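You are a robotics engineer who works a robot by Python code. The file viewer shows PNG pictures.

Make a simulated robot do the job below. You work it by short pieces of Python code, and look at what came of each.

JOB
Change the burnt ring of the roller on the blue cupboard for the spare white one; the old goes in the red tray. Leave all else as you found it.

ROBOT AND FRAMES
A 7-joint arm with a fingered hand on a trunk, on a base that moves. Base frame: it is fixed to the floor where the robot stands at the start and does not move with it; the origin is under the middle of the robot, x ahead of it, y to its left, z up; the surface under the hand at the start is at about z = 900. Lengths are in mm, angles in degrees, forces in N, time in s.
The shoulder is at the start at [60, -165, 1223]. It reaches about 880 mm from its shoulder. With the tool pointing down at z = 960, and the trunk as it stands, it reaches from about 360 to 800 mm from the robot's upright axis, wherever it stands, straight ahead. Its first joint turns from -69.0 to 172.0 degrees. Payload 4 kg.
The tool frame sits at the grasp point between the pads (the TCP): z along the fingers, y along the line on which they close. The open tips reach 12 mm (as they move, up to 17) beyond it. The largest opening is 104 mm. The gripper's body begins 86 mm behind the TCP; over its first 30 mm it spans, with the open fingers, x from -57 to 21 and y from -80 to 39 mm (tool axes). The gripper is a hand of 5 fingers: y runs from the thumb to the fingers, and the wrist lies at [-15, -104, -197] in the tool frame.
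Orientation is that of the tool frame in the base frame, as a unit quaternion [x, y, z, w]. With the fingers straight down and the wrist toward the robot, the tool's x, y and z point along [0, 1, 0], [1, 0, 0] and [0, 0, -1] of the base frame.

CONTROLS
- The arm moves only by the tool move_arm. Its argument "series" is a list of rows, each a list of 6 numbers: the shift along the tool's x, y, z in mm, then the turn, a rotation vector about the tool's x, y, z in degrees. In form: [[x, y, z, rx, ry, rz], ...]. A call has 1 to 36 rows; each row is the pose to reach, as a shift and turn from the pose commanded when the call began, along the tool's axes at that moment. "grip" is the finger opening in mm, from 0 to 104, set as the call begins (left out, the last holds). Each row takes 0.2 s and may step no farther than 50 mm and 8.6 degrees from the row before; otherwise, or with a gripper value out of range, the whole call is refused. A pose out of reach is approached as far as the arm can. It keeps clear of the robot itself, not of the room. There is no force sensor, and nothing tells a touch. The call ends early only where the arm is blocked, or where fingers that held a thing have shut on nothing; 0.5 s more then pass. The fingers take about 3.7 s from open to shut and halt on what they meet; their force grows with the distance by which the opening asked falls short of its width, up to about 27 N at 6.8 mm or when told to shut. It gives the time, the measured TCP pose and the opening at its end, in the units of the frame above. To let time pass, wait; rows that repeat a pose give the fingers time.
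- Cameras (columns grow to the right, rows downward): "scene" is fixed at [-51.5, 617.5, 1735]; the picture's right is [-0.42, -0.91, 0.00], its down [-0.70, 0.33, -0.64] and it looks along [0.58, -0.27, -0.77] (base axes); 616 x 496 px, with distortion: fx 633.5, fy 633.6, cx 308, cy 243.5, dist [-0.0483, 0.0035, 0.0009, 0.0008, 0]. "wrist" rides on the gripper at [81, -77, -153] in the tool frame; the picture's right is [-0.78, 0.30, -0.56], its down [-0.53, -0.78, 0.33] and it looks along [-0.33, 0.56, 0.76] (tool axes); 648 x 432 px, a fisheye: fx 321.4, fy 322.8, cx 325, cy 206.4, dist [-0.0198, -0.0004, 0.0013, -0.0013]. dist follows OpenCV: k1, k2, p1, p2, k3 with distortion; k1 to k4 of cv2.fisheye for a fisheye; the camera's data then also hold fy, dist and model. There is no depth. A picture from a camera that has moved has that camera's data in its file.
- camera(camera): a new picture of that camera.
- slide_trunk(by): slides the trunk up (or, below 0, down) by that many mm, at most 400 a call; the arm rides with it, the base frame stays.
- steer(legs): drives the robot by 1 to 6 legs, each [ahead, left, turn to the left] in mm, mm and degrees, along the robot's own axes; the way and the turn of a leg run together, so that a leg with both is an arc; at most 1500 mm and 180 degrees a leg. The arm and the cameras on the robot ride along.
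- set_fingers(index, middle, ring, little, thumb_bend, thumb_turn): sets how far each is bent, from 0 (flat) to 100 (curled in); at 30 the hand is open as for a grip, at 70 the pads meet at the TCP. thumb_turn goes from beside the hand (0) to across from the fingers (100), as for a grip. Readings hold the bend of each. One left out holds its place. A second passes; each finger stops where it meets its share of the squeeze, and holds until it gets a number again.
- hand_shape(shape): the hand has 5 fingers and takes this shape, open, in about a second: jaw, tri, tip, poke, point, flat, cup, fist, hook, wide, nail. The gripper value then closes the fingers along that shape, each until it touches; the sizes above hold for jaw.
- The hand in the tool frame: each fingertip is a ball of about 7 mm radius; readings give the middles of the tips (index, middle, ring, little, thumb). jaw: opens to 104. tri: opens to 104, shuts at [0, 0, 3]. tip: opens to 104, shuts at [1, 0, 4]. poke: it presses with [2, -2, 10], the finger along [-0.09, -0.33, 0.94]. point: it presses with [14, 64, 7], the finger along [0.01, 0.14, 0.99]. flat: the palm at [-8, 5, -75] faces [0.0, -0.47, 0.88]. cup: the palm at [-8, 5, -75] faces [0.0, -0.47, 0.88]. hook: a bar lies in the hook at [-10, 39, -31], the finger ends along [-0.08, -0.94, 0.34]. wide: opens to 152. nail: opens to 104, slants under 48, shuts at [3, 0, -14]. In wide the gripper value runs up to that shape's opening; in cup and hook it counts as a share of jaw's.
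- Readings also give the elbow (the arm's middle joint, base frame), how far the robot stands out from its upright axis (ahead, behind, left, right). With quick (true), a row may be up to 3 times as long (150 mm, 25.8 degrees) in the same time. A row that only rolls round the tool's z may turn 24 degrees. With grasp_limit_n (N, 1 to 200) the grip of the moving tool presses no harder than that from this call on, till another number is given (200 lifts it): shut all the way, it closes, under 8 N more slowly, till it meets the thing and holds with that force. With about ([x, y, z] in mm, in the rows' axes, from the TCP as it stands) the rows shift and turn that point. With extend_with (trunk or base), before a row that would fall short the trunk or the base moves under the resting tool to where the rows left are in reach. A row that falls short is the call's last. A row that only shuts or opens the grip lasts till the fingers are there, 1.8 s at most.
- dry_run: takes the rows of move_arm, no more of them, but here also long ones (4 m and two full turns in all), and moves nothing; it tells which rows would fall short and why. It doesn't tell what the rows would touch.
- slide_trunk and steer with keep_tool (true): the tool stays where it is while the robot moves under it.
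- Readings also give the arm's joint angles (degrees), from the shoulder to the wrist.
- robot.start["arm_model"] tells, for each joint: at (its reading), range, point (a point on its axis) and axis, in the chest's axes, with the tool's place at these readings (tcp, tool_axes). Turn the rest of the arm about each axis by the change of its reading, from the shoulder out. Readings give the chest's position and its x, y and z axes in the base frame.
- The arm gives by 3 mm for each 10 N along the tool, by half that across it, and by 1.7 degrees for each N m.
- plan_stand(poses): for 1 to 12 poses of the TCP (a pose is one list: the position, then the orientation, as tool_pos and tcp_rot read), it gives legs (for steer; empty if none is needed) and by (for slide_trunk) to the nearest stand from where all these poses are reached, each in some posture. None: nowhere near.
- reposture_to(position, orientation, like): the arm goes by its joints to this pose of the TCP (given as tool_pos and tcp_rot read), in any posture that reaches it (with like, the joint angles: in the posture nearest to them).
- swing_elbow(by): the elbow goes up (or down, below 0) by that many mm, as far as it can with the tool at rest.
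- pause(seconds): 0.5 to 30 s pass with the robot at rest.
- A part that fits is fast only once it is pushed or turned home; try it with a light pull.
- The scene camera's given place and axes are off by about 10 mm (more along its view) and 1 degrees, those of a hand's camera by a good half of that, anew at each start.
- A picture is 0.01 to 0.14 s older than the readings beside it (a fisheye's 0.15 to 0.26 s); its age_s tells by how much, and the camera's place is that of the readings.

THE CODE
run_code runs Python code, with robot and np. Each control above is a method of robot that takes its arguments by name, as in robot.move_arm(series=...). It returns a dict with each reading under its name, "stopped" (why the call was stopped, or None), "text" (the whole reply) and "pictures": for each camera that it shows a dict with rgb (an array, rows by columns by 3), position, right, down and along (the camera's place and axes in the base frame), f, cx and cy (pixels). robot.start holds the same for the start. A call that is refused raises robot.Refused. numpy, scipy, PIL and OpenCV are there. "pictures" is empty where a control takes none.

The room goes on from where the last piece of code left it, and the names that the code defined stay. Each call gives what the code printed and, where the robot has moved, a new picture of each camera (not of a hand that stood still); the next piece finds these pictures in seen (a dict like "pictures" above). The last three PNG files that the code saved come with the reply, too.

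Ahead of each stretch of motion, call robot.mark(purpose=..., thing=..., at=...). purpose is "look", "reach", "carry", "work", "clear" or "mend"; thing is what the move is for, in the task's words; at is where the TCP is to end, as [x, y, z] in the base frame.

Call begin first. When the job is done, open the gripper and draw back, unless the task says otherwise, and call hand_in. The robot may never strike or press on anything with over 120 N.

Request:
begin()

```text
The code runs in /workdir/runs/start0.
clock: 0.0
tool_pos: [516.0, -19.8, 1092.6]
tcp_rot: [0.707, 0.707, 0.0, -0.002]
finger_gap: 103.8
shape: jaw
bend: [30.0, 30.0, 30.0, 30.0, 30.0, 97.0]
fingertips: [[5.4, 57.8, 3.4], [-11.3, 59.5, 3.9], [-28.3, 58.6, 0.3], [-43.0, 57.5, -18.1], [0.6, -58.6, 2.0]]
joint angles: [80.1, 31.6, -65.8, 117.1, 53.0, -102.8, 72.5]
elbow: [356.9, -324.9, 1177.2]
trunk travel left (down, up): [-718.0, 192.0]
robot x, y, heading: [-3.3, 6.0, -0.1]
stands out: [592.0, 240.0, 240.0, 403.0]
chest position: [3.2, -1.4, 1222.6]
chest axes: [[1.0, 0.0, -0.0027], [0.0, 1.0, 0.0019], [0.0027, -0.0019, 1.0]]
at 0 s; pictures: scene, wrist
```

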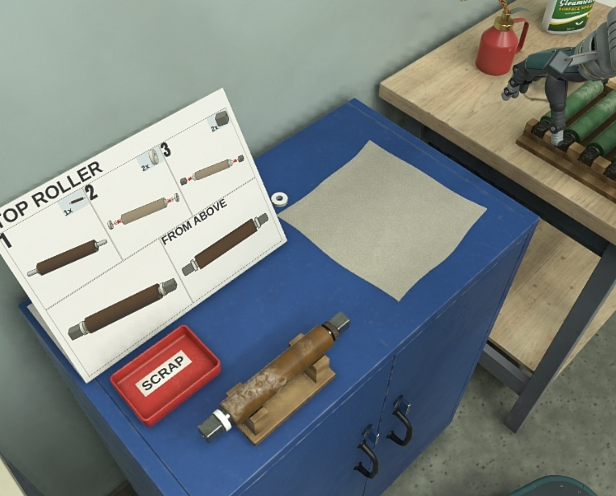

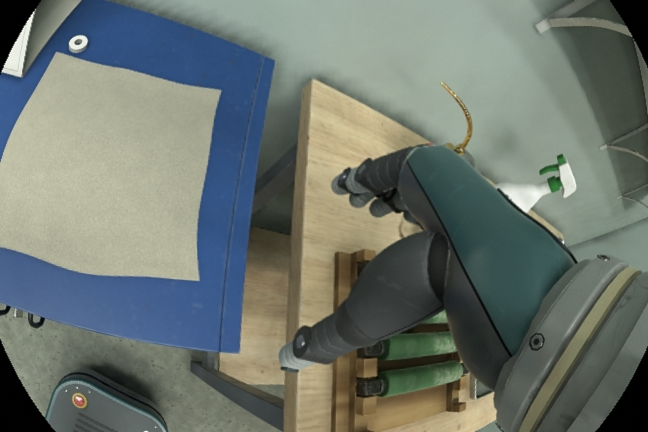

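```python
from PIL import Image
import cv2, json
s=robot.start
for k,v in s.items():
    if k!='pictures': print(k, v)
for c,p in s['pictures'].items():
    print(c,{k:v for k,v in p.items() if k!='rgb'})
im=Image.fromarray(s['pictures']['scene']['rgb'])
im.crop((180,290,380,460)).resize((1200,1020),Image.BICUBIC).save('a.png')
im.crop((0,80,310,390)).resize((1240,1240),Image.BICUBIC).save('b.png')
```

```text
stopped None
text clock: 0.0
tool_pos: [516.0, -19.8, 1092.6]
tcp_rot: [0.707, 0.707, 0.0, -0.002]
finger_gap: 103.8
shape: jaw
bend: [30.0, 30.0, 30.0, 30.0, 30.0, 97.0]
fingertips: [[5.4, 57.8, 3.4], [-11.3, 59.5, 3.9], [-28.3, 58.6, 0.3], [-43.0, 57.5, -18.1], [0.6, -58.6, 2.0]]
joint angles: [80.1, 31.6, -65.8, 117.1, 53.0, -102.8, 72.5]
elbow: [356.9, -324.9, 1177.2]
trunk travel left (down, up): [-718.0, 192.0]
robot x, y, heading: [-3.3, 6.0, -0.1]
stands out: [592.0, 240.0, 240.0, 403.0]
chest position: [3.2, -1.4, 1222.6]
chest axes: [[1.0, 0.0, -0.0027], [0.0, 1.0, 0.0019], [0.0027, -0.0019, 1.0]]
clock 0.0
tool_pos [516.0, -19.8, 1092.6]
tcp_rot [0.707, 0.707, 0.0, -0.002]
finger_gap 103.8
shape jaw
bend [30.0, 30.0, 30.0, 30.0, 30.0, 97.0]
fingertips [[5.4, 57.8, 3.4], [-11.3, 59.5, 3.9], [-28.3, 58.6, 0.3], [-43.0, 57.5, -18.1], [0.6, -58.6, 2.0]]
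joint angles [80.1, 31.6, -65.8, 117.1, 53.0, -102.8, 72.5]
elbow [356.9, -324.9, 1177.2]
trunk travel left (down, up) [-718.0, 192.0]
robot x, y, heading [-3.3, 6.0, -0.1]
stands out [592.0, 240.0, 240.0, 403.0]
chest position [3.2, -1.4, 1222.6]
chest axes [[1.0, 0.0, -0.0027], [0.0, 1.0, 0.0019], [0.0027, -0.0019, 1.0]]
arm_model {'at': [80.07, 31.64, -65.83, 117.14, 53.01, -102.82, 72.55], 'range': [[-66.0, 170.0], [-23.0, 147.0], [-147.0, 147.0], [2.0, 144.0], [-164.0, 164.0], [-115.0, 115.0], [-172.0, 172.0]], 'point': [[56.7, -92.7, 0.2], [56.7, -162.7, 0.4], [142.3, -216.2, -14.3], [352.8, -325.6, -42.0], [382.8, -232.5, -5.7], [404.3, -29.9, 70.7], [437.6, -30.0, 26.9]], 'axis': [[0.0, -1.0, 0.0019], [-0.1697, -0.0019, -0.9855], [0.839, -0.5248, -0.1435], [-0.0568, -0.3468, 0.9362], [0.0989, 0.9312, 0.351], [0.7593, -0.2986, 0.5782], [0.6052, -0.0024, -0.7961]], 'slides': [False, False, False, False, False, False, False], 'tcp': [509.6, -15.5, -126.2], 'tool_axes': [[0.0003, 1.0, -0.0028], [1.0, -0.0003, 0.0042], [0.0042, -0.0028, -1.0]]}
scene {'position': array([ -51.5,  617.5, 1735. ]), 'right': array([-0.4239, -0.9057,  0.    ]), 'down': array([-0.6988,  0.327 , -0.6362]), 'along': array([ 0.5762, -0.2697, -0.7715]), 'f': 633.5, 'cx': 308.0, 'cy': 243.5, 'fy': 633.6, 'dist': array([-0.0483,  0.0035,  0.0009,  0.0008,  0.    ]), 'model': 'radial', 'age_s': 0.128}
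wrist {'position': array([ 438.4,   61.4, 1246.2]), 'right': array([ 0.2978, -0.7754,  0.557 ]), 'down': array([-0.7767, -0.536 , -0.3309]), 'along': array([ 0.5551, -0.334 , -0.7618]), 'f': 321.4, 'cx': 325.0, 'cy': 206.4, 'fy': 322.8, 'dist': array([-0.0198, -0.0004,  0.0013, -0.0013]), 'model': 'fisheye', 'age_s': 0.195}
at 0 s; pictures: a.png, b.png
```

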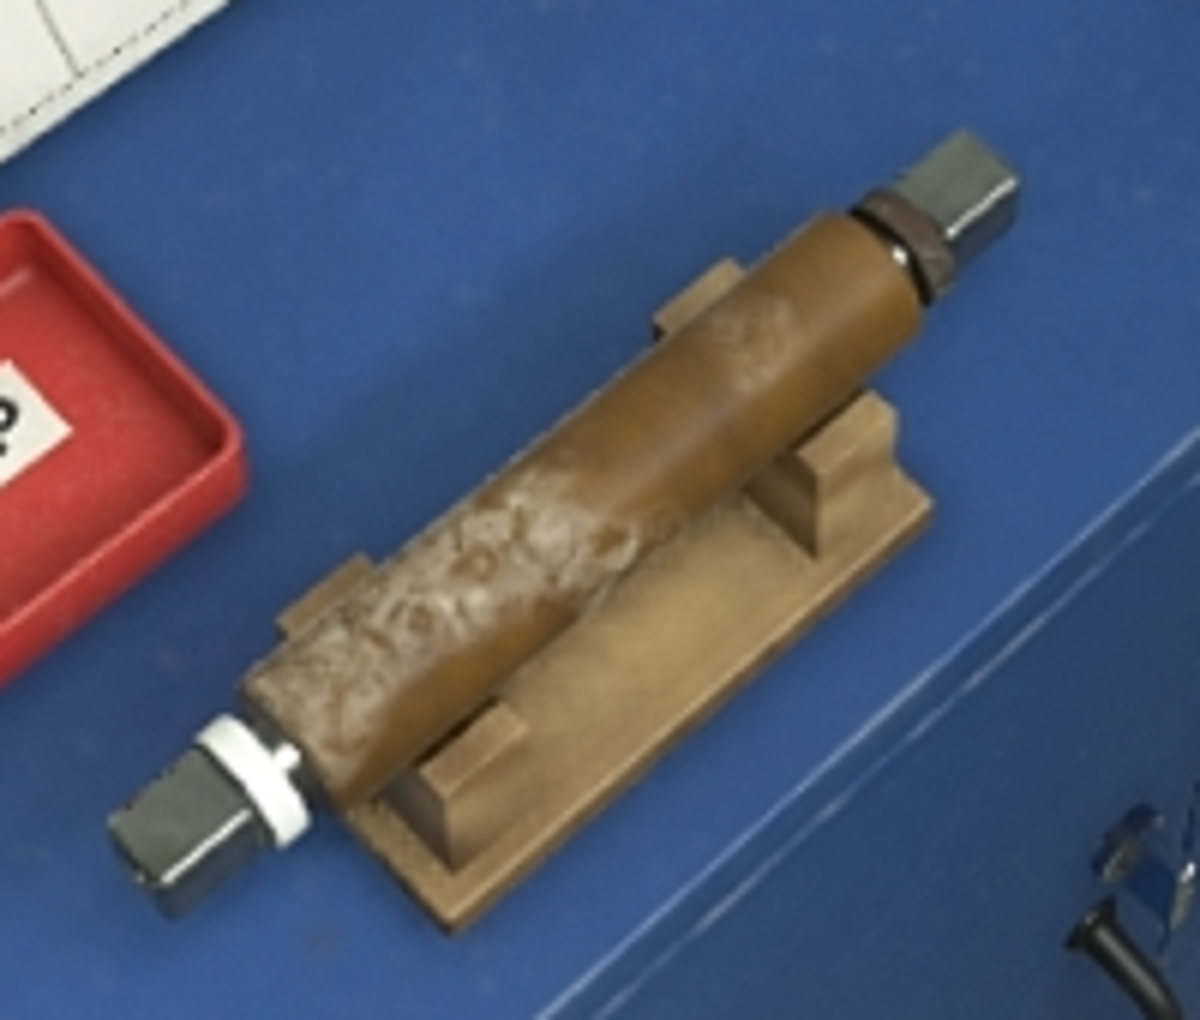

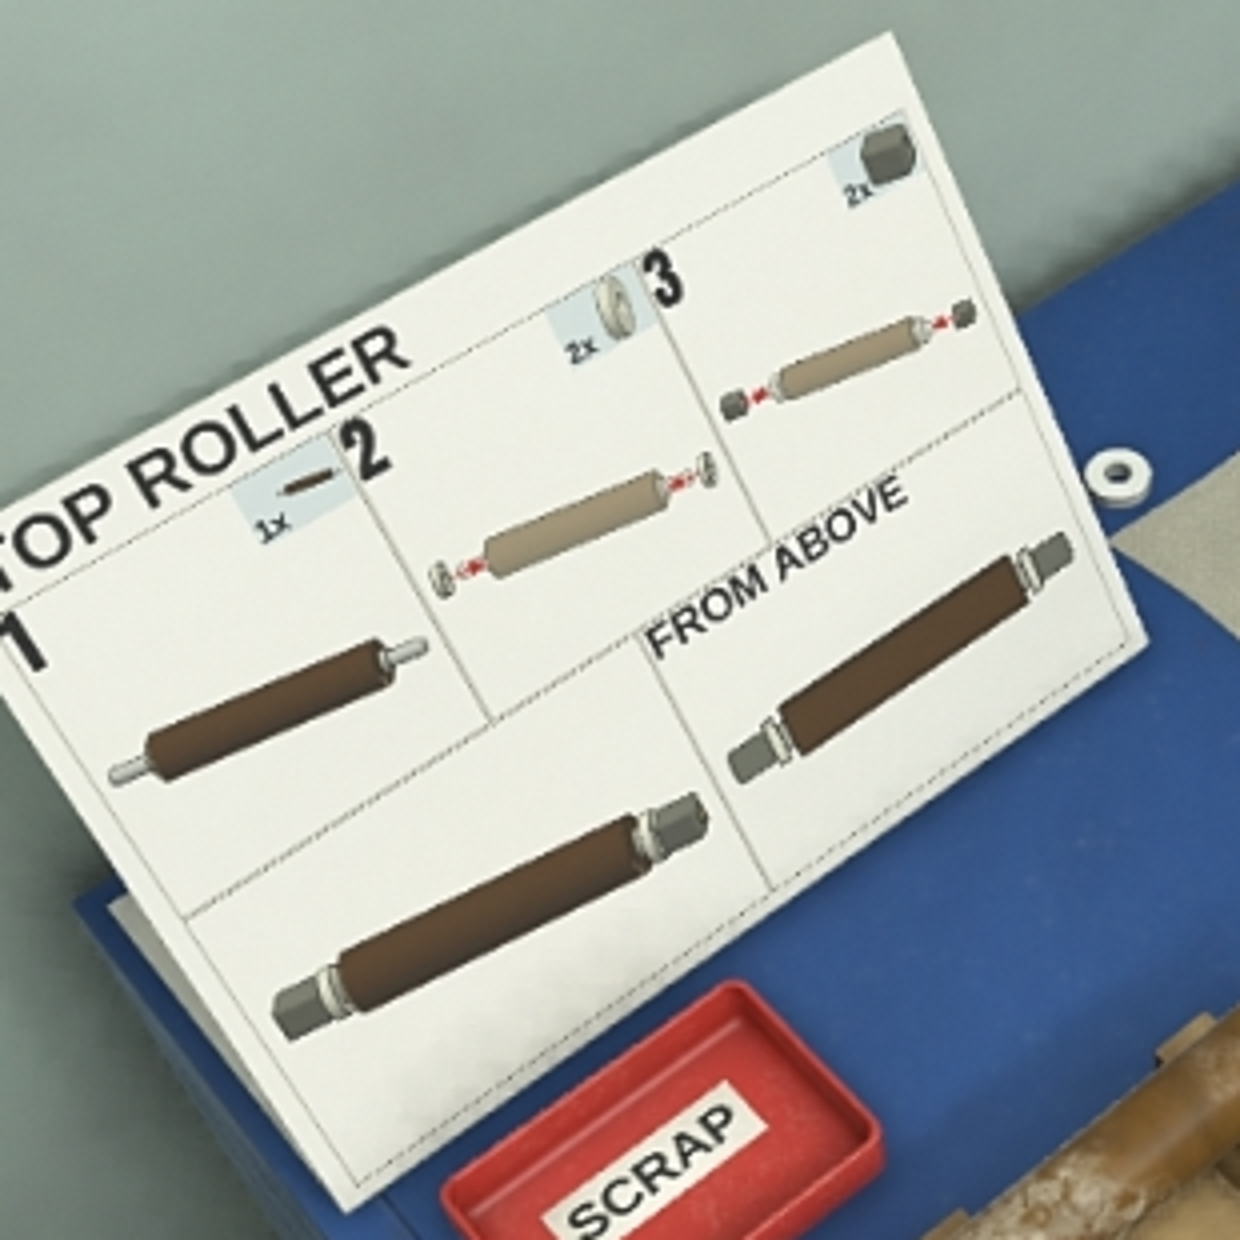

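```python
from scipy.spatial.transform import Rotation as R, Slerp
def ray(p,uv):
    K=np.array([[p['f'],0,p['cx']],[0,p['fy'],p['cy']],[0,0,1.]])
    pt=np.array(uv,float).reshape(-1,1,2)
    if p['model']=='fisheye': n=cv2.fisheye.undistortPoints(pt,K,np.array(p['dist'],float))
    else: n=cv2.undistortPoints(pt,K,np.array(p['dist'],float))
    n=n.reshape(2)
    d=n[0]*np.array(p['right'])+n[1]*np.array(p['down'])+np.array(p['along'])
    return np.array(p['position'],float),d/np.linalg.norm(d)
def proj(p,X):
    X=np.array(X,float).reshape(-1,3)-np.array(p['position'])
    C=np.stack([X@np.array(p['right']),X@np.array(p['down']),X@np.array(p['along'])],1)
    K=np.array([[p['f'],0,p['cx']],[0,p['fy'],p['cy']],[0,0,1.]])
    if p['model']=='fisheye': u,_=cv2.fisheye.projectPoints(C.reshape(-1,1,3),np.zeros(3),np.zeros(3),K,np.array(p['dist'],float))
    else: u,_=cv2.projectPoints(C.reshape(-1,1,3),np.zeros(3),np.zeros(3),K,np.array(p['dist'],float))
    return u.reshape(-1,2)
def onz(p,uv,z):
    o,d=ray(p,uv); return o+d*(z-o[2])/d[2]
def tri(*obs):
    A=np.zeros((3,3));b=np.zeros(3);rs=[ray(p,uv) for p,uv in obs]
    for o,d in rs:
        M=np.eye(3)-np.outer(d,d);A+=M;b+=M@o
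    X=np.linalg.solve(A,b)
    return X,[round(float(np.linalg.norm(np.cross(X-o,d))),1) for o,d in rs]
def crop(p,box,sc,name,marks=None):
    im=Image.fromarray(p['rgb']).crop(box).resize((int((box[2]-box[0])*sc),int((box[3]-box[1])*sc)),Image.BICUBIC)
    a=np.array(im)
    if marks is not None:
        for u,v in marks:
            cv2.circle(a,(int(round((u+.5-box[0])*sc)),int(round((v+.5-box[1])*sc))),2,(255,0,255),-1)
    Image.fromarray(a).save(name)
np.set_printoptions(precision=2,suppress=True)
S0=s['pictures']['scene'];W0=s['pictures']['wrist']
crop(S0,(250,80,560,320),4,'a.png')
crop(W0,(0,0,320,380),3.5,'b.png')
crop(S0,(470,0,616,180),6,'c.png')
```

```text
at 0 s; pictures: a.png, b.png, c.png
```

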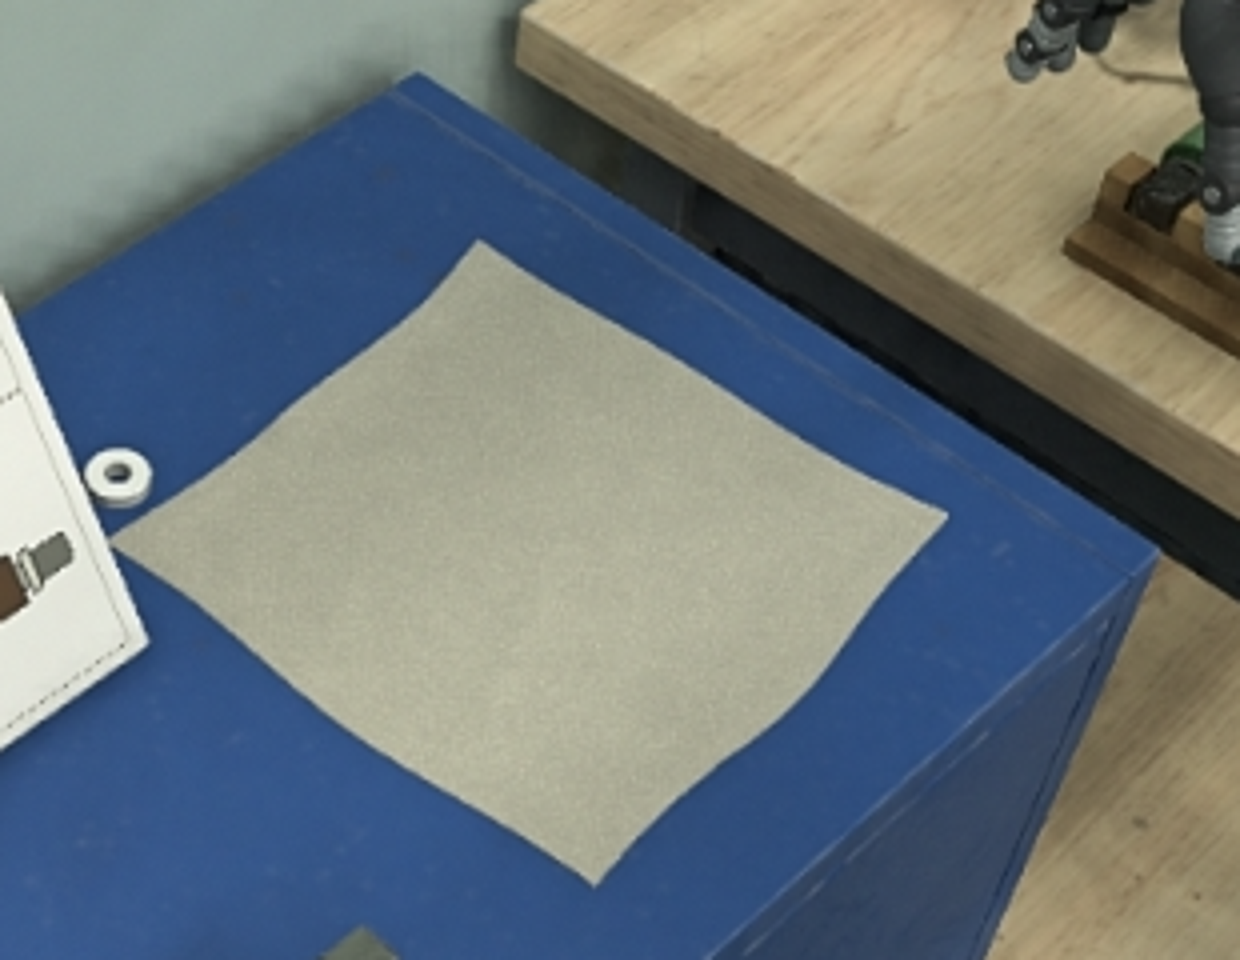

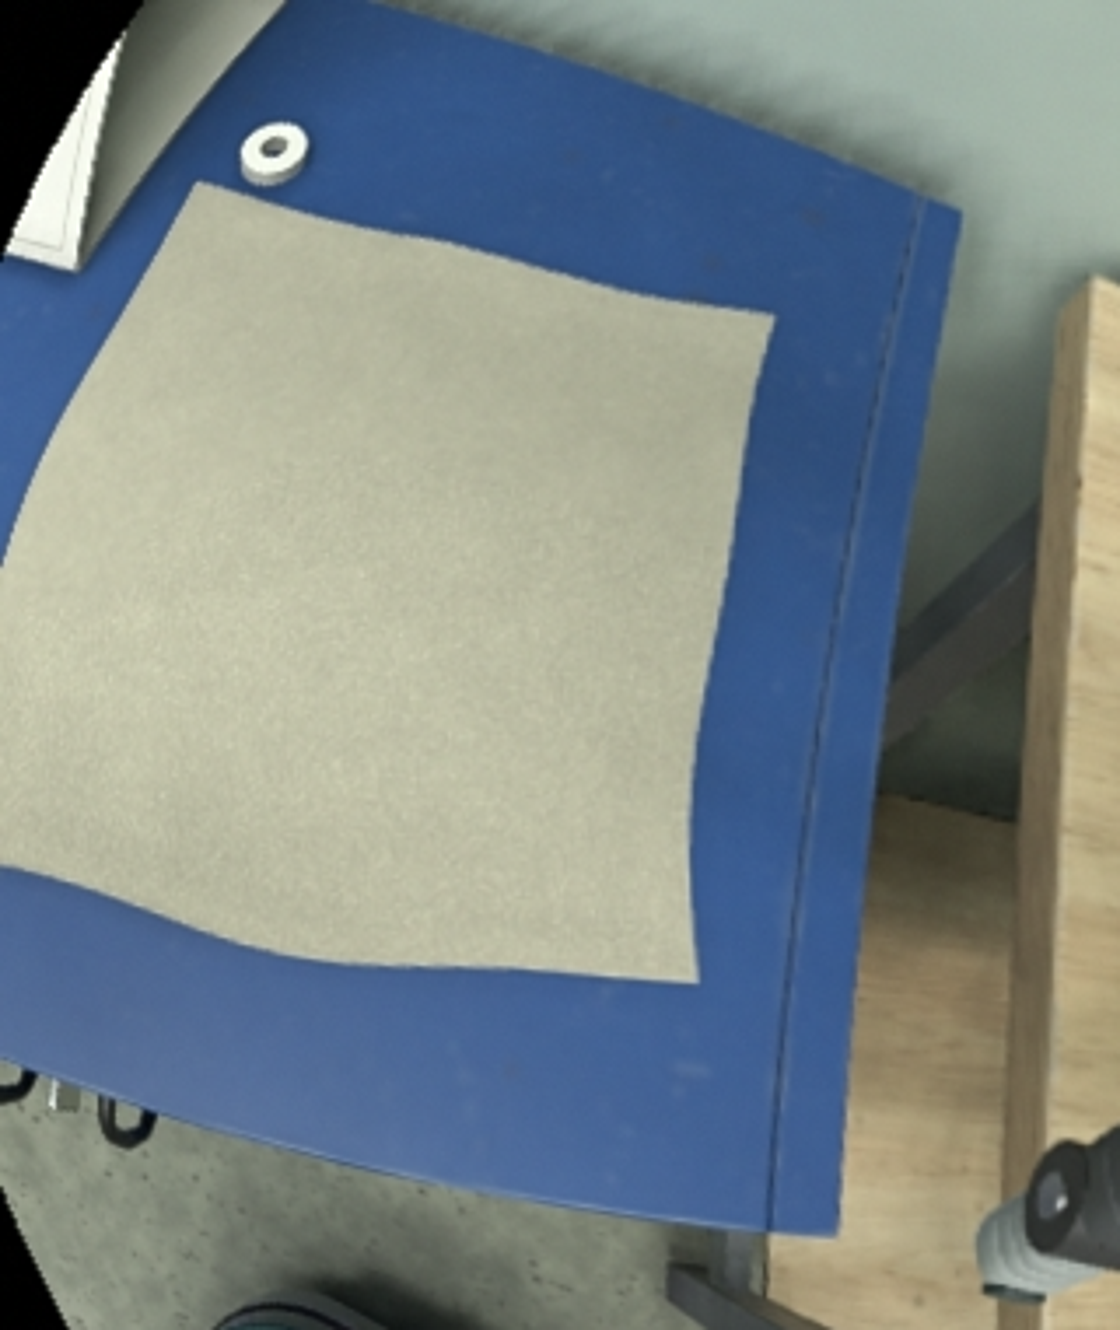

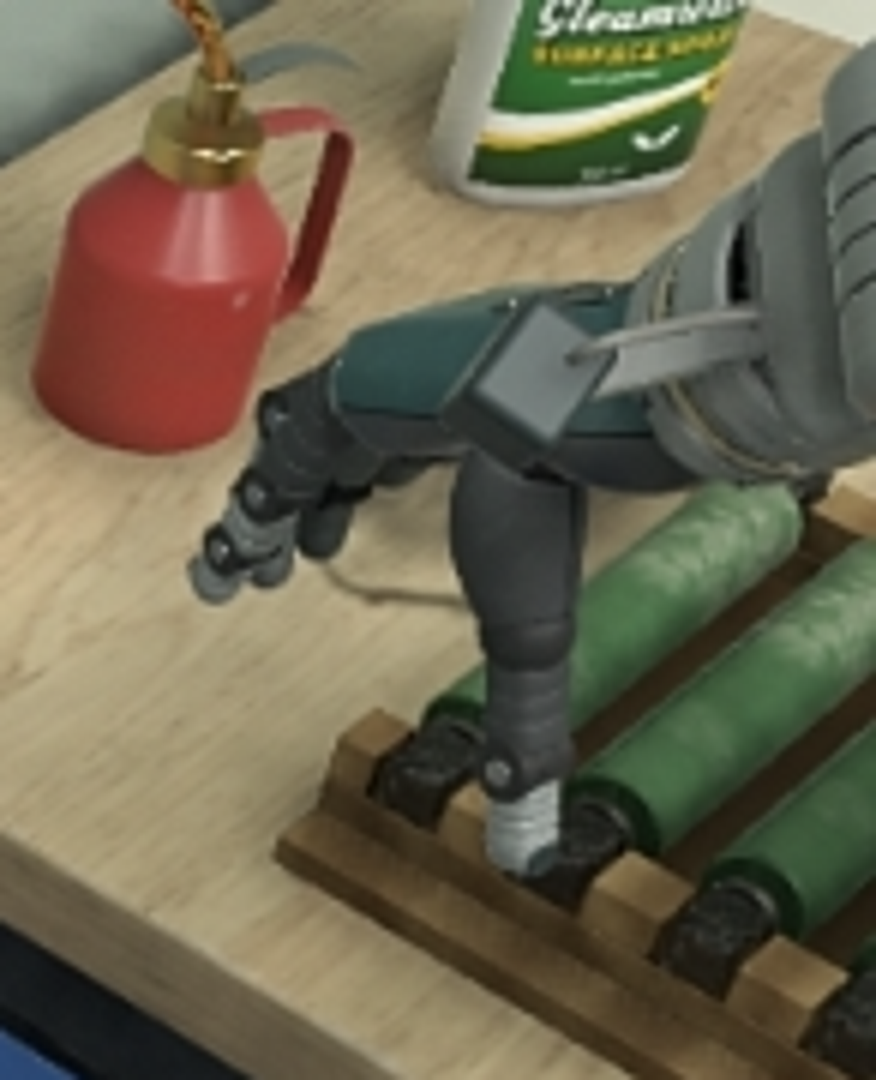

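```python
def px(box,sc,u,v): return (box[0]+u/sc-.5, box[1]+v/sc-.5)
bs=(250,80);bw=(0,0)
pairs={'ring':((118,474),(273,147)),'c1':((108,542),(197,181)),'c2':((479,239),(775,316)),'c3':((948,515),(699,983)),'k1':((417,70),(963,211)),'k2':((1158,552),(838,1236)),'sheet':((148,642),(78,270)),'tab':((522,12),(1093,275))}
for k,(a,b) in pairs.items():
    print(k,tri((S0,px(bs,4,*a)),(W0,px(bw,3.5,*b))))
Rt=R.from_quat(s['tcp_rot']).as_matrix()
tips=np.array(s['tool_pos'])+np.array(s['fingertips'])@Rt.T
print(proj(S0,tips),proj(W0,tips))
print(px((470,0),6,212,578),px((470,0),6,522,845))
```

```text
ring (array([669.76, 335.27, 920.45]), [2.7, 2.7])
c1 (array([641.37, 352.82, 913.31]), [2.0, 2.0])
c2 (array([732.62, 120.28, 927.72]), [2.5, 2.5])
c3 (array([505.74,  15.08, 915.56]), [6.5, 6.5])
k1 (array([853.5 ,  90.37, 929.66]), [5.6, 5.6])
k2 (array([456.49, -63.31, 901.07]), [8.8, 8.8])
sheet (array([582.33, 359.71, 913.06]), [1.9, 1.9])
tab (array([864.26,  24.34, 937.12]), [6.1, 6.1])
[[495.96 101.3 ]
 [503.56  98.35]
 [512.78  94.26]
 [523.2   83.19]
 [543.96 142.97]] [[341.83 188.06]
 [359.8  199.72]
 [379.86 211.84]
 [411.74 215.77]
 [290.18 357.98]]
(504.8333333333333, 95.83333333333333) (556.5, 140.33333333333334)
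at 0 s; pictures: none, as the robot has not moved
```

```python
from scipy.optimize import least_squares
crop(W0,(260,140,440,400),5,'a.png',marks=proj(W0,tips))
for n,uv,z in [('blockR',(340,320),965),('blockL',(210,425),965),('tray',(165,375),915),('cupFL',(228,495),910),('cupBL',(19,304),910),('cupFR',(539,218),910),('cupBR',(354,97),910),('sheetL',(86,383),910),('sheetR',(287,240),910),('ring',(279,198),917),('cradle1',(255,445),910),('cradle2',(335,376),910)]:
    print(n,onz(S0,uv,z))
```

```text
blockR [375.44 367.02 965.  ]
blockL [304.27 589.48 965.  ]
tray [426.23 621.03 915.  ]
cupFL [230.55 598.59 910.  ]
cupBL [646.4  795.61 910.  ]
cupFR [445.41 -63.08 910.  ]
cupBR [884.    73.37 910.  ]
sheetL [464.67 728.76 910.  ]
sheetR [586.72 358.09 910.  ]
ring [676.39 333.81 917.  ]
cradle1 [277.43 542.15 910.  ]
cradle2 [323.96 398.8  910.  ]
at 0 s; pictures: a.png
```

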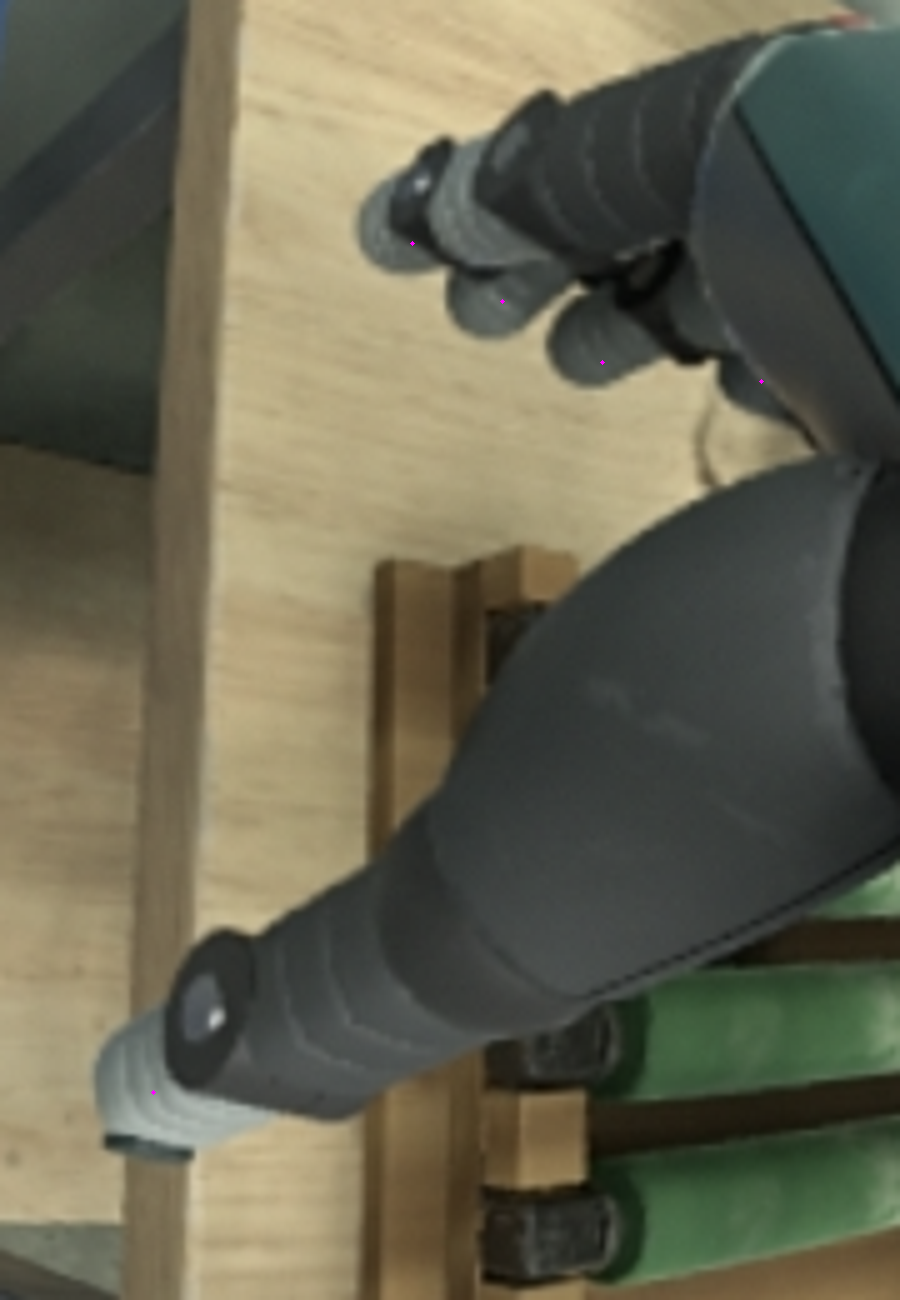

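```python
R0=np.array([[0,1,0],[1,0,0],[0,0,-1.]])
def ori(yaw,tilt=0,pitch=0):
    # yaw about base z; tilt about tool y (+: fingers point toward tool +x side); pitch about tool x
    return R.from_euler('z',yaw,degrees=True).as_matrix()@R0@R.from_euler('y',tilt,degrees=True).as_matrix()@R.from_euler('x',pitch,degrees=True).as_matrix()
def pose(p,Rm): return [float(x) for x in p]+[float(x) for x in R.from_matrix(Rm).as_quat()]
print(ori(18,55))
P={'block':((375,367,950),ori(18)),'park':((410,290,920),ori(18)),'ins':((372,380,950),ori(18,55)),'tray':((426,621,940),ori(35)),'ring':((670,335,920),ori(90,-35))}
for k,(p,Rm) in P.items():
    print(k,robot.plan_stand(poses=[pose(p,Rm)])['text'])
print(robot.plan_stand(poses=[pose(*v) for v in P.values()])['text'])
for uv in [(380,495),(470,400),(500,495),(560,476),(615,495)]: print(uv,onz(S0,uv,0))
for uv in [(10,345),(40,420),(80,372),(165,425)]: print(uv,onz(W0,uv,0),onz(W0,uv,250))
```

```text
[[-0.18  0.95 -0.25]
 [ 0.55  0.31  0.78]
 [ 0.82  0.   -0.57]]
block legs: [[0.0, 75.0, 0.0]]
by: 0.0
park legs: []
by: 0.0
ins legs: []
by: 0.0
tray legs: [[0.0, 300.0, 0.0]]
by: 0.0
ring legs: [[75.0, 150.0, 0.0]]
by: 0.0
legs: [[0.0, 300.0, 0.0]]
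by: 0.0
(380, 495) [368.64 207.24   0.  ]
(470, 400) [ 497.03 -168.94    0.  ]
(500, 495) [229.27 -85.31   0.  ]
(560, 476) [ 199.68 -265.62    0.  ]
(615, 495) [  92.23 -368.1     0.  ]
(10, 345) [ 76.54 452.2    0.  ] [149.13 373.8  250.  ]
(40, 420) [-119.37  244.23    0.  ] [ -7.48 207.56 250.  ]
(80, 372) [158.79 162.06   0.  ] [214.89 141.86 250.  ]
(165, 425) [ 125.03 -199.64    0.  ] [ 187.89 -147.27  250.  ]
at 0 s; pictures: scene, wrist
```

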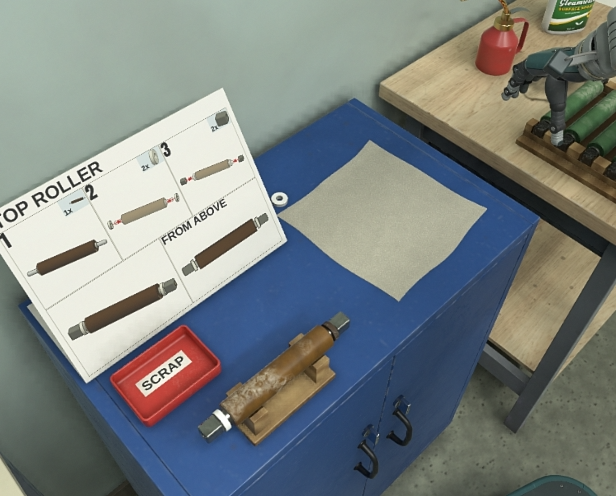

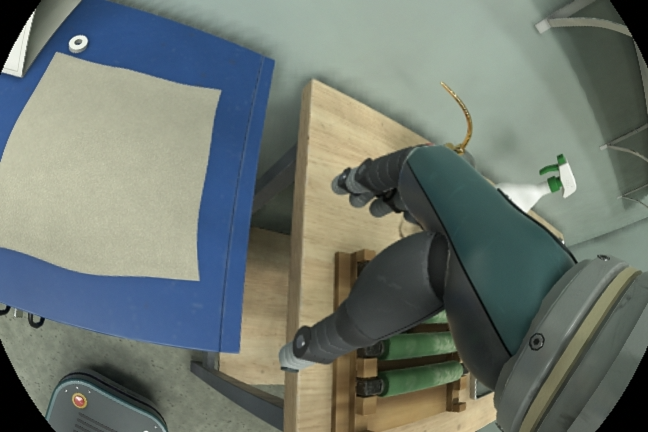

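```python
AM=s['arm_model'];q0=np.array(AM['at']);LIM=np.array(AM['range']);PT=np.array(AM['point']);AX=np.array(AM['axis']);AX/=np.linalg.norm(AX,axis=1)[:,None]
def fk(q):
    Rm=np.eye(3);t=np.zeros(3);pts=[]
    for i in range(7):
        pts.append(Rm@PT[i]+t)
        Ri=R.from_rotvec(AX[i]*np.radians(q[i]-q0[i])).as_matrix()
        t=Rm@(PT[i]-Ri@PT[i])+t;Rm=Rm@Ri
    return Rm@np.array(AM['tcp'])+t,Rm@np.array(AM['tool_axes']).T,np.array(pts)
def ik(p,Rm,qi,w=0.3):
    mid=LIM.mean(1);half=(LIM[:,1]-LIM[:,0])/2
    def f(q):
        a,b,_=fk(q)
        return np.r_[a-p,300*R.from_matrix(b@Rm.T).as_rotvec(),w*3*((q-mid)/half)**3]
    r=least_squares(f,np.clip(qi,LIM[:,0]+1,LIM[:,1]-1),bounds=(LIM[:,0],LIM[:,1]),max_nfev=100)
    return r.x,np.linalg.norm(r.fun[:6])
def test(base,hd,zc,P):
    Rb=R.from_euler('z',hd,degrees=True).as_matrix();c=np.array([base[0],base[1],zc])
    for k,(p,Rm) in P.items():
        q,e=ik(Rb.T@(np.array(p)-c),Rb.T@Rm,q0)
        print('  ',k,q.round(0),round(e,1),'margin',np.minimum(q-LIM[:,0],LIM[:,1]-q).min().round(0),'elbow',(Rb@fk(q)[2][3]+c).round(0))
U=np.array([np.cos(np.radians(18)),np.sin(np.radians(18)),0]);V=np.array([-U[1],U[0],0]);Z=np.array([0,0,1.])
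for u,v,hd,zc in [(0,300,18,1223),(30,280,18,1223),(30,280,18,1323),(30,280,18,1400),(0,220,25,1323)]:
    print(u,v,hd,zc);test(u*U+v*V,hd,zc,P)
```

```text
0 300 18 1223
   block [ 77.  46. -91. 128.  40. -83.  85.] 0.0 margin 16.0 elbow [ 314.    2. 1167.]
   park [ 59.  60. -75. 126.  36. -74.  70.] 0.0 margin 18.0 elbow [ 255.  -71. 1131.]
   ins [ 23.  60. -45. 121.  56. -27.  69.] 0.0 margin 23.0 elbow [ 181. -100. 1063.]
   tray [ 75.   7. -85.  80.  44. -70.  61.] 0.0 margin 30.0 elbow [ 332.  229. 1141.]
   ring [ 58.  36. -53.  65.  76. -46. -70.] 0.0 margin 59.0 elbow [ 305.   48. 1083.]
30 280 18 1223
   block [ 80.  43. -96. 132.  39. -86.  92.] 0.0 margin 12.0 elbow [ 359.   11. 1177.]
   park [ 60.  59. -79. 132.  33. -78.  76.] 0.0 margin 12.0 elbow [ 294.  -76. 1130.]
   ins [ 14.  56. -37. 127.  48. -32.  72.] 0.0 margin 17.0 elbow [ 191. -105. 1035.]
   tray [ 76.   5. -88.  84.  43. -73.  67.] 0.0 margin 28.0 elbow [ 365.  229. 1145.]
   ring [ 58.  41. -60.  75.  73. -43. -59.] 0.0 margin 64.0 elbow [ 334.   13. 1091.]
30 280 18 1323
   block [ 49.  42. -81. 124.  19. -85.  81.] 0.0 margin 20.0 elbow [ 307.    1. 1152.]
   park [ 33.  53. -64. 122.  17. -72.  69.] 0.0 margin 22.0 elbow [ 247.  -69. 1143.]
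   ins [  8.  51. -42. 114.  48. -21.  60.] 0.0 margin 30.0 elbow [ 170.  -90. 1103.]
   tray [ 60.   3. -82.  77.  28. -68.  61.] 0.0 margin 26.0 elbow [ 329.  229. 1158.]
   ring [ 48.  33. -53.  64.  72. -37. -72.] 0.0 margin 56.0 elbow [ 314.   42. 1136.]
30 280 18 1400
   block [ 27.  36. -65. 115.   5. -78.  69.] 0.0 margin 29.0 elbow [ 234.    3. 1150.]
   park [ 19.  46. -57. 112.   8. -64.  64.] 0.0 margin 32.0 elbow [ 206.  -54. 1169.]
   ins [ 11.  48. -53. 101.  54.  -9.  51.] 0.0 margin 43.0 elbow [ 178.  -74. 1168.]
   tray [ 51.   0. -80.  67.  20. -60.  58.] 0.0 margin 23.0 elbow [ 296.  237. 1190.]
   ring [ 44.  26. -51.  50.  81. -31. -89.] 0.0 margin 48.0 elbow [ 305.   77. 1187.]
0 220 25 1323
   block [ 55.  38. -85. 119.  21. -87.  88.] 0.0 margin 25.0 elbow [ 344.    7. 1166.]
   park [ 37.  50. -68. 119.  17. -77.  76.] 0.0 margin 25.0 elbow [ 291.  -75. 1142.]
   ins [  8.  46. -40. 113.  33. -25.  75.] 0.0 margin 31.0 elbow [ 197. -106. 1082.]
   tray [ 63.   0. -81.  64.  30. -65.  62.] 0.0 margin 23.0 elbow [ 320.  231. 1172.]
   ring [ 46.  32. -47.  62.  64. -37. -66.] 0.0 margin 55.0 elbow [ 325.   26. 1128.]
at 0 s; pictures: none, as the robot has not moved
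```

```python
tgt=0*U+280*V
d=tgt[:2]-np.array(s['robot x, y, heading'][:2]);th=np.radians(18.1)
Vm=np.array([[np.sin(th),-(1-np.cos(th))],[1-np.cos(th),np.sin(th)]])/th
leg=np.linalg.solve(Vm,d);print(leg)
robot.mark(purpose='reach',thing='end block at the burnt ring of the roller',at=[float(x) for x in 519*U+254*V+1093*Z])
r=robot.steer(legs=[[float(leg[0]),float(leg[1]),18.1]])
print(r['text'])
```

```text
[-41.42 271.27]
clock: 1.8
tool_pos: [412.5, 403.2, 1094.1]
tcp_rot: [0.591, 0.807, -0.001, 0.001]
finger_gap: 103.8
shape: jaw
bend: [30.0, 30.0, 30.0, 30.0, 30.0, 97.0]
fingertips: [[5.4, 57.8, 3.4], [-11.3, 59.5, 3.9], [-28.3, 58.6, 0.3], [-43.0, 57.5, -18.1], [0.6, -58.6, 2.0]]
joint angles: [80.0, 31.8, -65.8, 117.2, 53.1, -102.8, 72.5]
elbow: [355.8, 55.4, 1179.0]
trunk travel left (down, up): [-718.0, 192.0]
robot x, y, heading: [-83.3, 264.0, 17.7]
stands out: [591.0, 240.0, 240.0, 400.0]
chest position: [-80.7, 266.6, 1222.5]
chest axes: [[0.9532, 0.3022, -0.0024], [-0.3023, 0.9532, -0.0019], [0.0017, 0.0025, 1.0]]
at 2 s; pictures: scene, wrist
```

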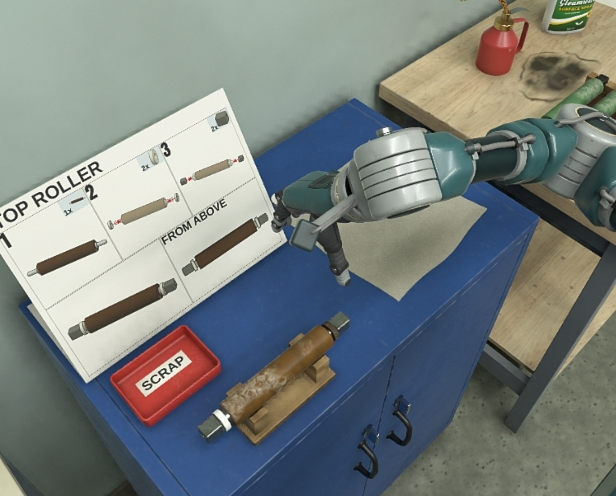

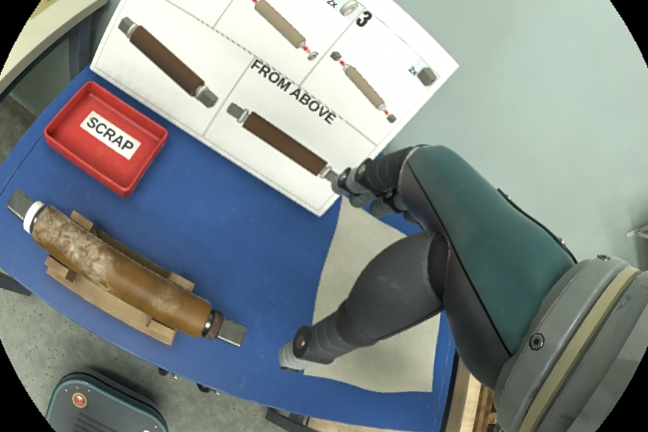

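```python
r1=r;S1=seen['scene'];W1=seen['wrist']
print({k:v for k,v in W1.items() if k!='rgb'})
def avg(cam,n=8):
    rs=[robot.camera(camera=cam) for i in range(n)]
    ps=[x['pictures'][cam] for x in rs]
    p=dict(ps[-1]);p['rgb']=np.mean([x['rgb'].astype(float) for x in ps],0).round().astype(np.uint8)
    print(cam,np.std([x['position'] for x in ps],0),np.std([x['rgb'].astype(float) for x in ps],0).mean())
    return p,rs[-1]
W1,rr=avg('wrist',2);print(rr['text'])
crop(W1,(130,250,270,370),8,'a.png')
crop(W1,(0,60,180,300),5,'b.png')
crop(W1,(270,40,480,432),3,'c.png')
```

```text
{'position': array([ 314.3,  458.3, 1245.8]), 'right': array([ 0.52, -0.65,  0.56]), 'down': array([-0.58, -0.75, -0.33]), 'along': array([ 0.63, -0.15, -0.76]), 'f': 321.4, 'cx': 325.0, 'cy': 206.4, 'fy': 322.8, 'dist': array([-0.02, -0.  ,  0.  , -0.  ]), 'model': 'fisheye', 'age_s': 0.212}
wrist [0. 0. 0.] 0.5445161274958086
taken
at 2 s; pictures: a.png, b.png, c.png
```

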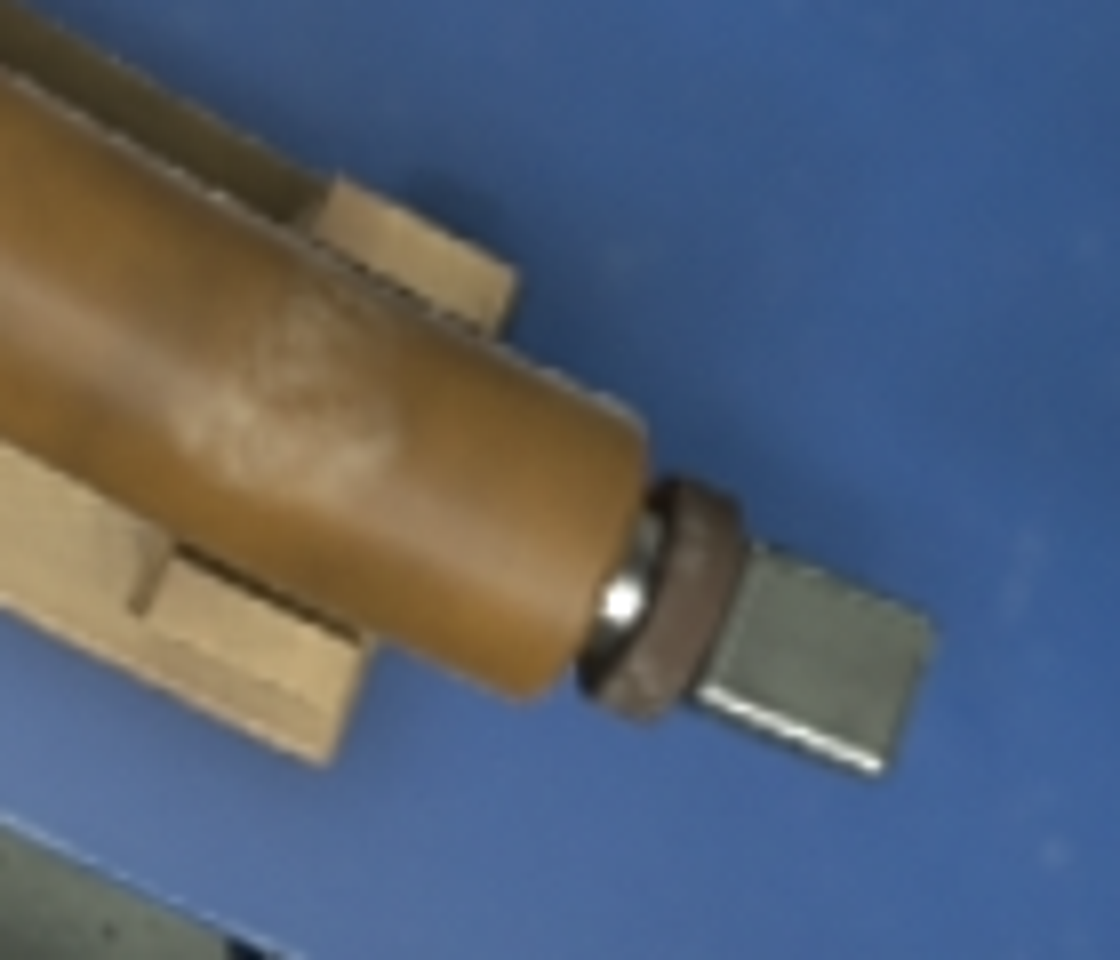

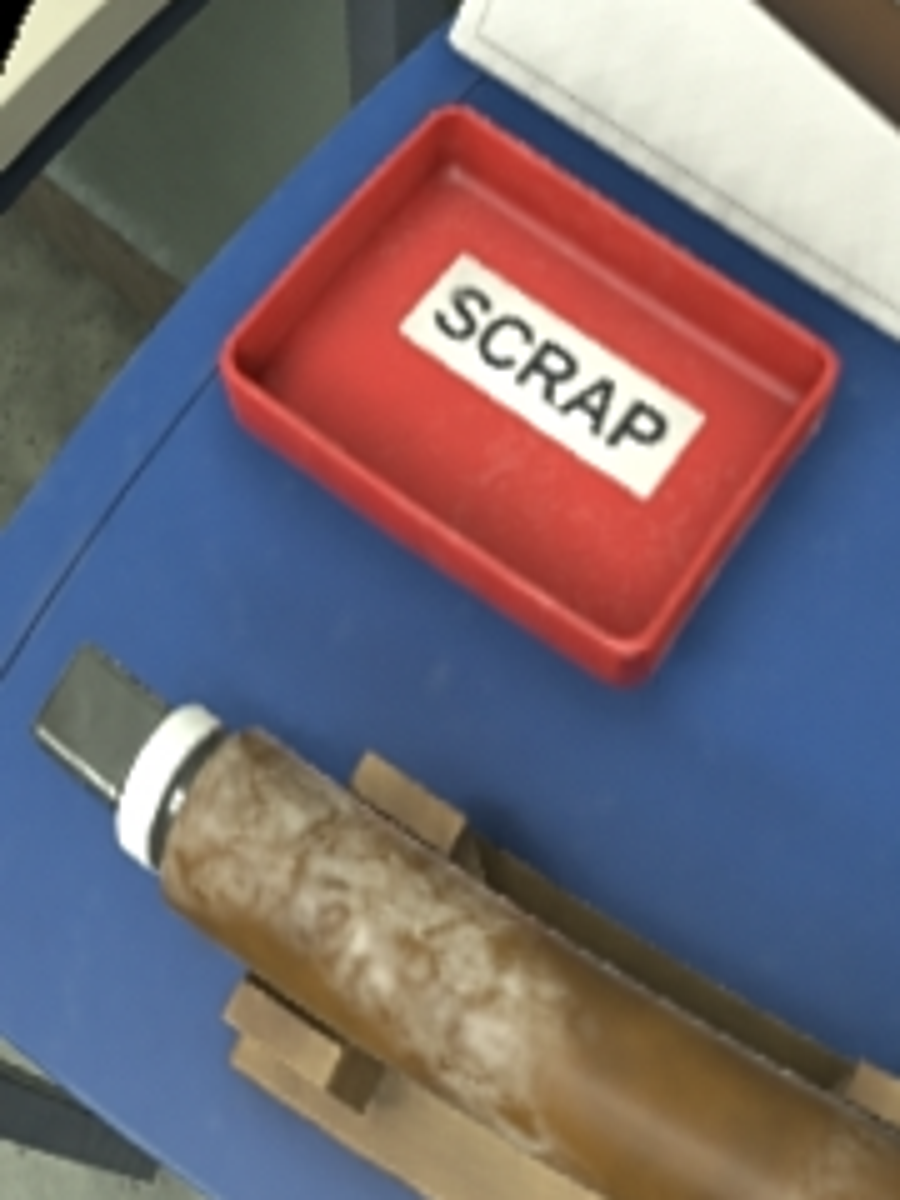

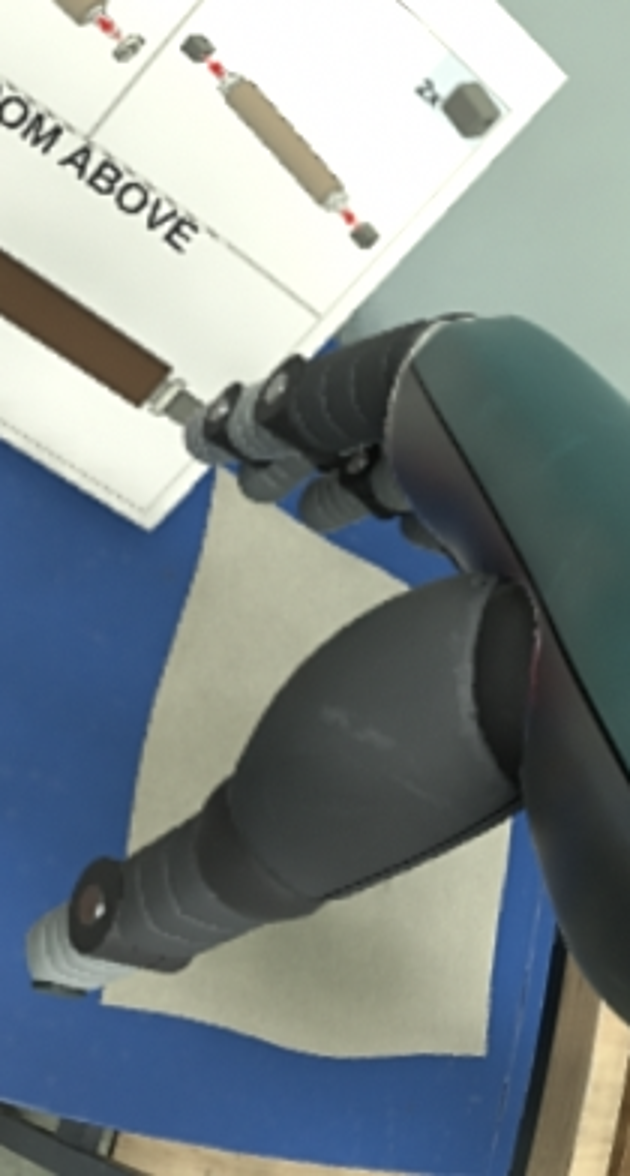

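```python
crop(S0,(70,310,230,440),7,'a.png')
crop(S1,(260,180,370,300),8,'b.png')
crop(S0,(300,300,360,360),16,'c.png')
np.set_printoptions(precision=4,suppress=True)
def camR(p): return np.stack([p['right'],p['down'],p['along']],1)
for rr_,w in ((s,W0),(r1,W1)):
    Rt=R.from_quat(rr_['tcp_rot']).as_matrix()
    print(Rt.T@(w['position']-rr_['tool_pos']));print(Rt.T@camR(w))
np.set_printoptions(precision=2,suppress=True)
```

```text
[  81.6339  -78.0339 -153.1496]
[[-0.7738 -0.5369 -0.3362]
 [ 0.2962 -0.7758  0.5573]
 [-0.56    0.3316  0.7593]]
[  81.744   -77.0567 -151.8958]
[[-0.7762 -0.5344 -0.3343]
 [ 0.2968 -0.7777  0.5541]
 [-0.5562  0.3309  0.7624]]
at 2 s; pictures: a.png, b.png, c.png
```

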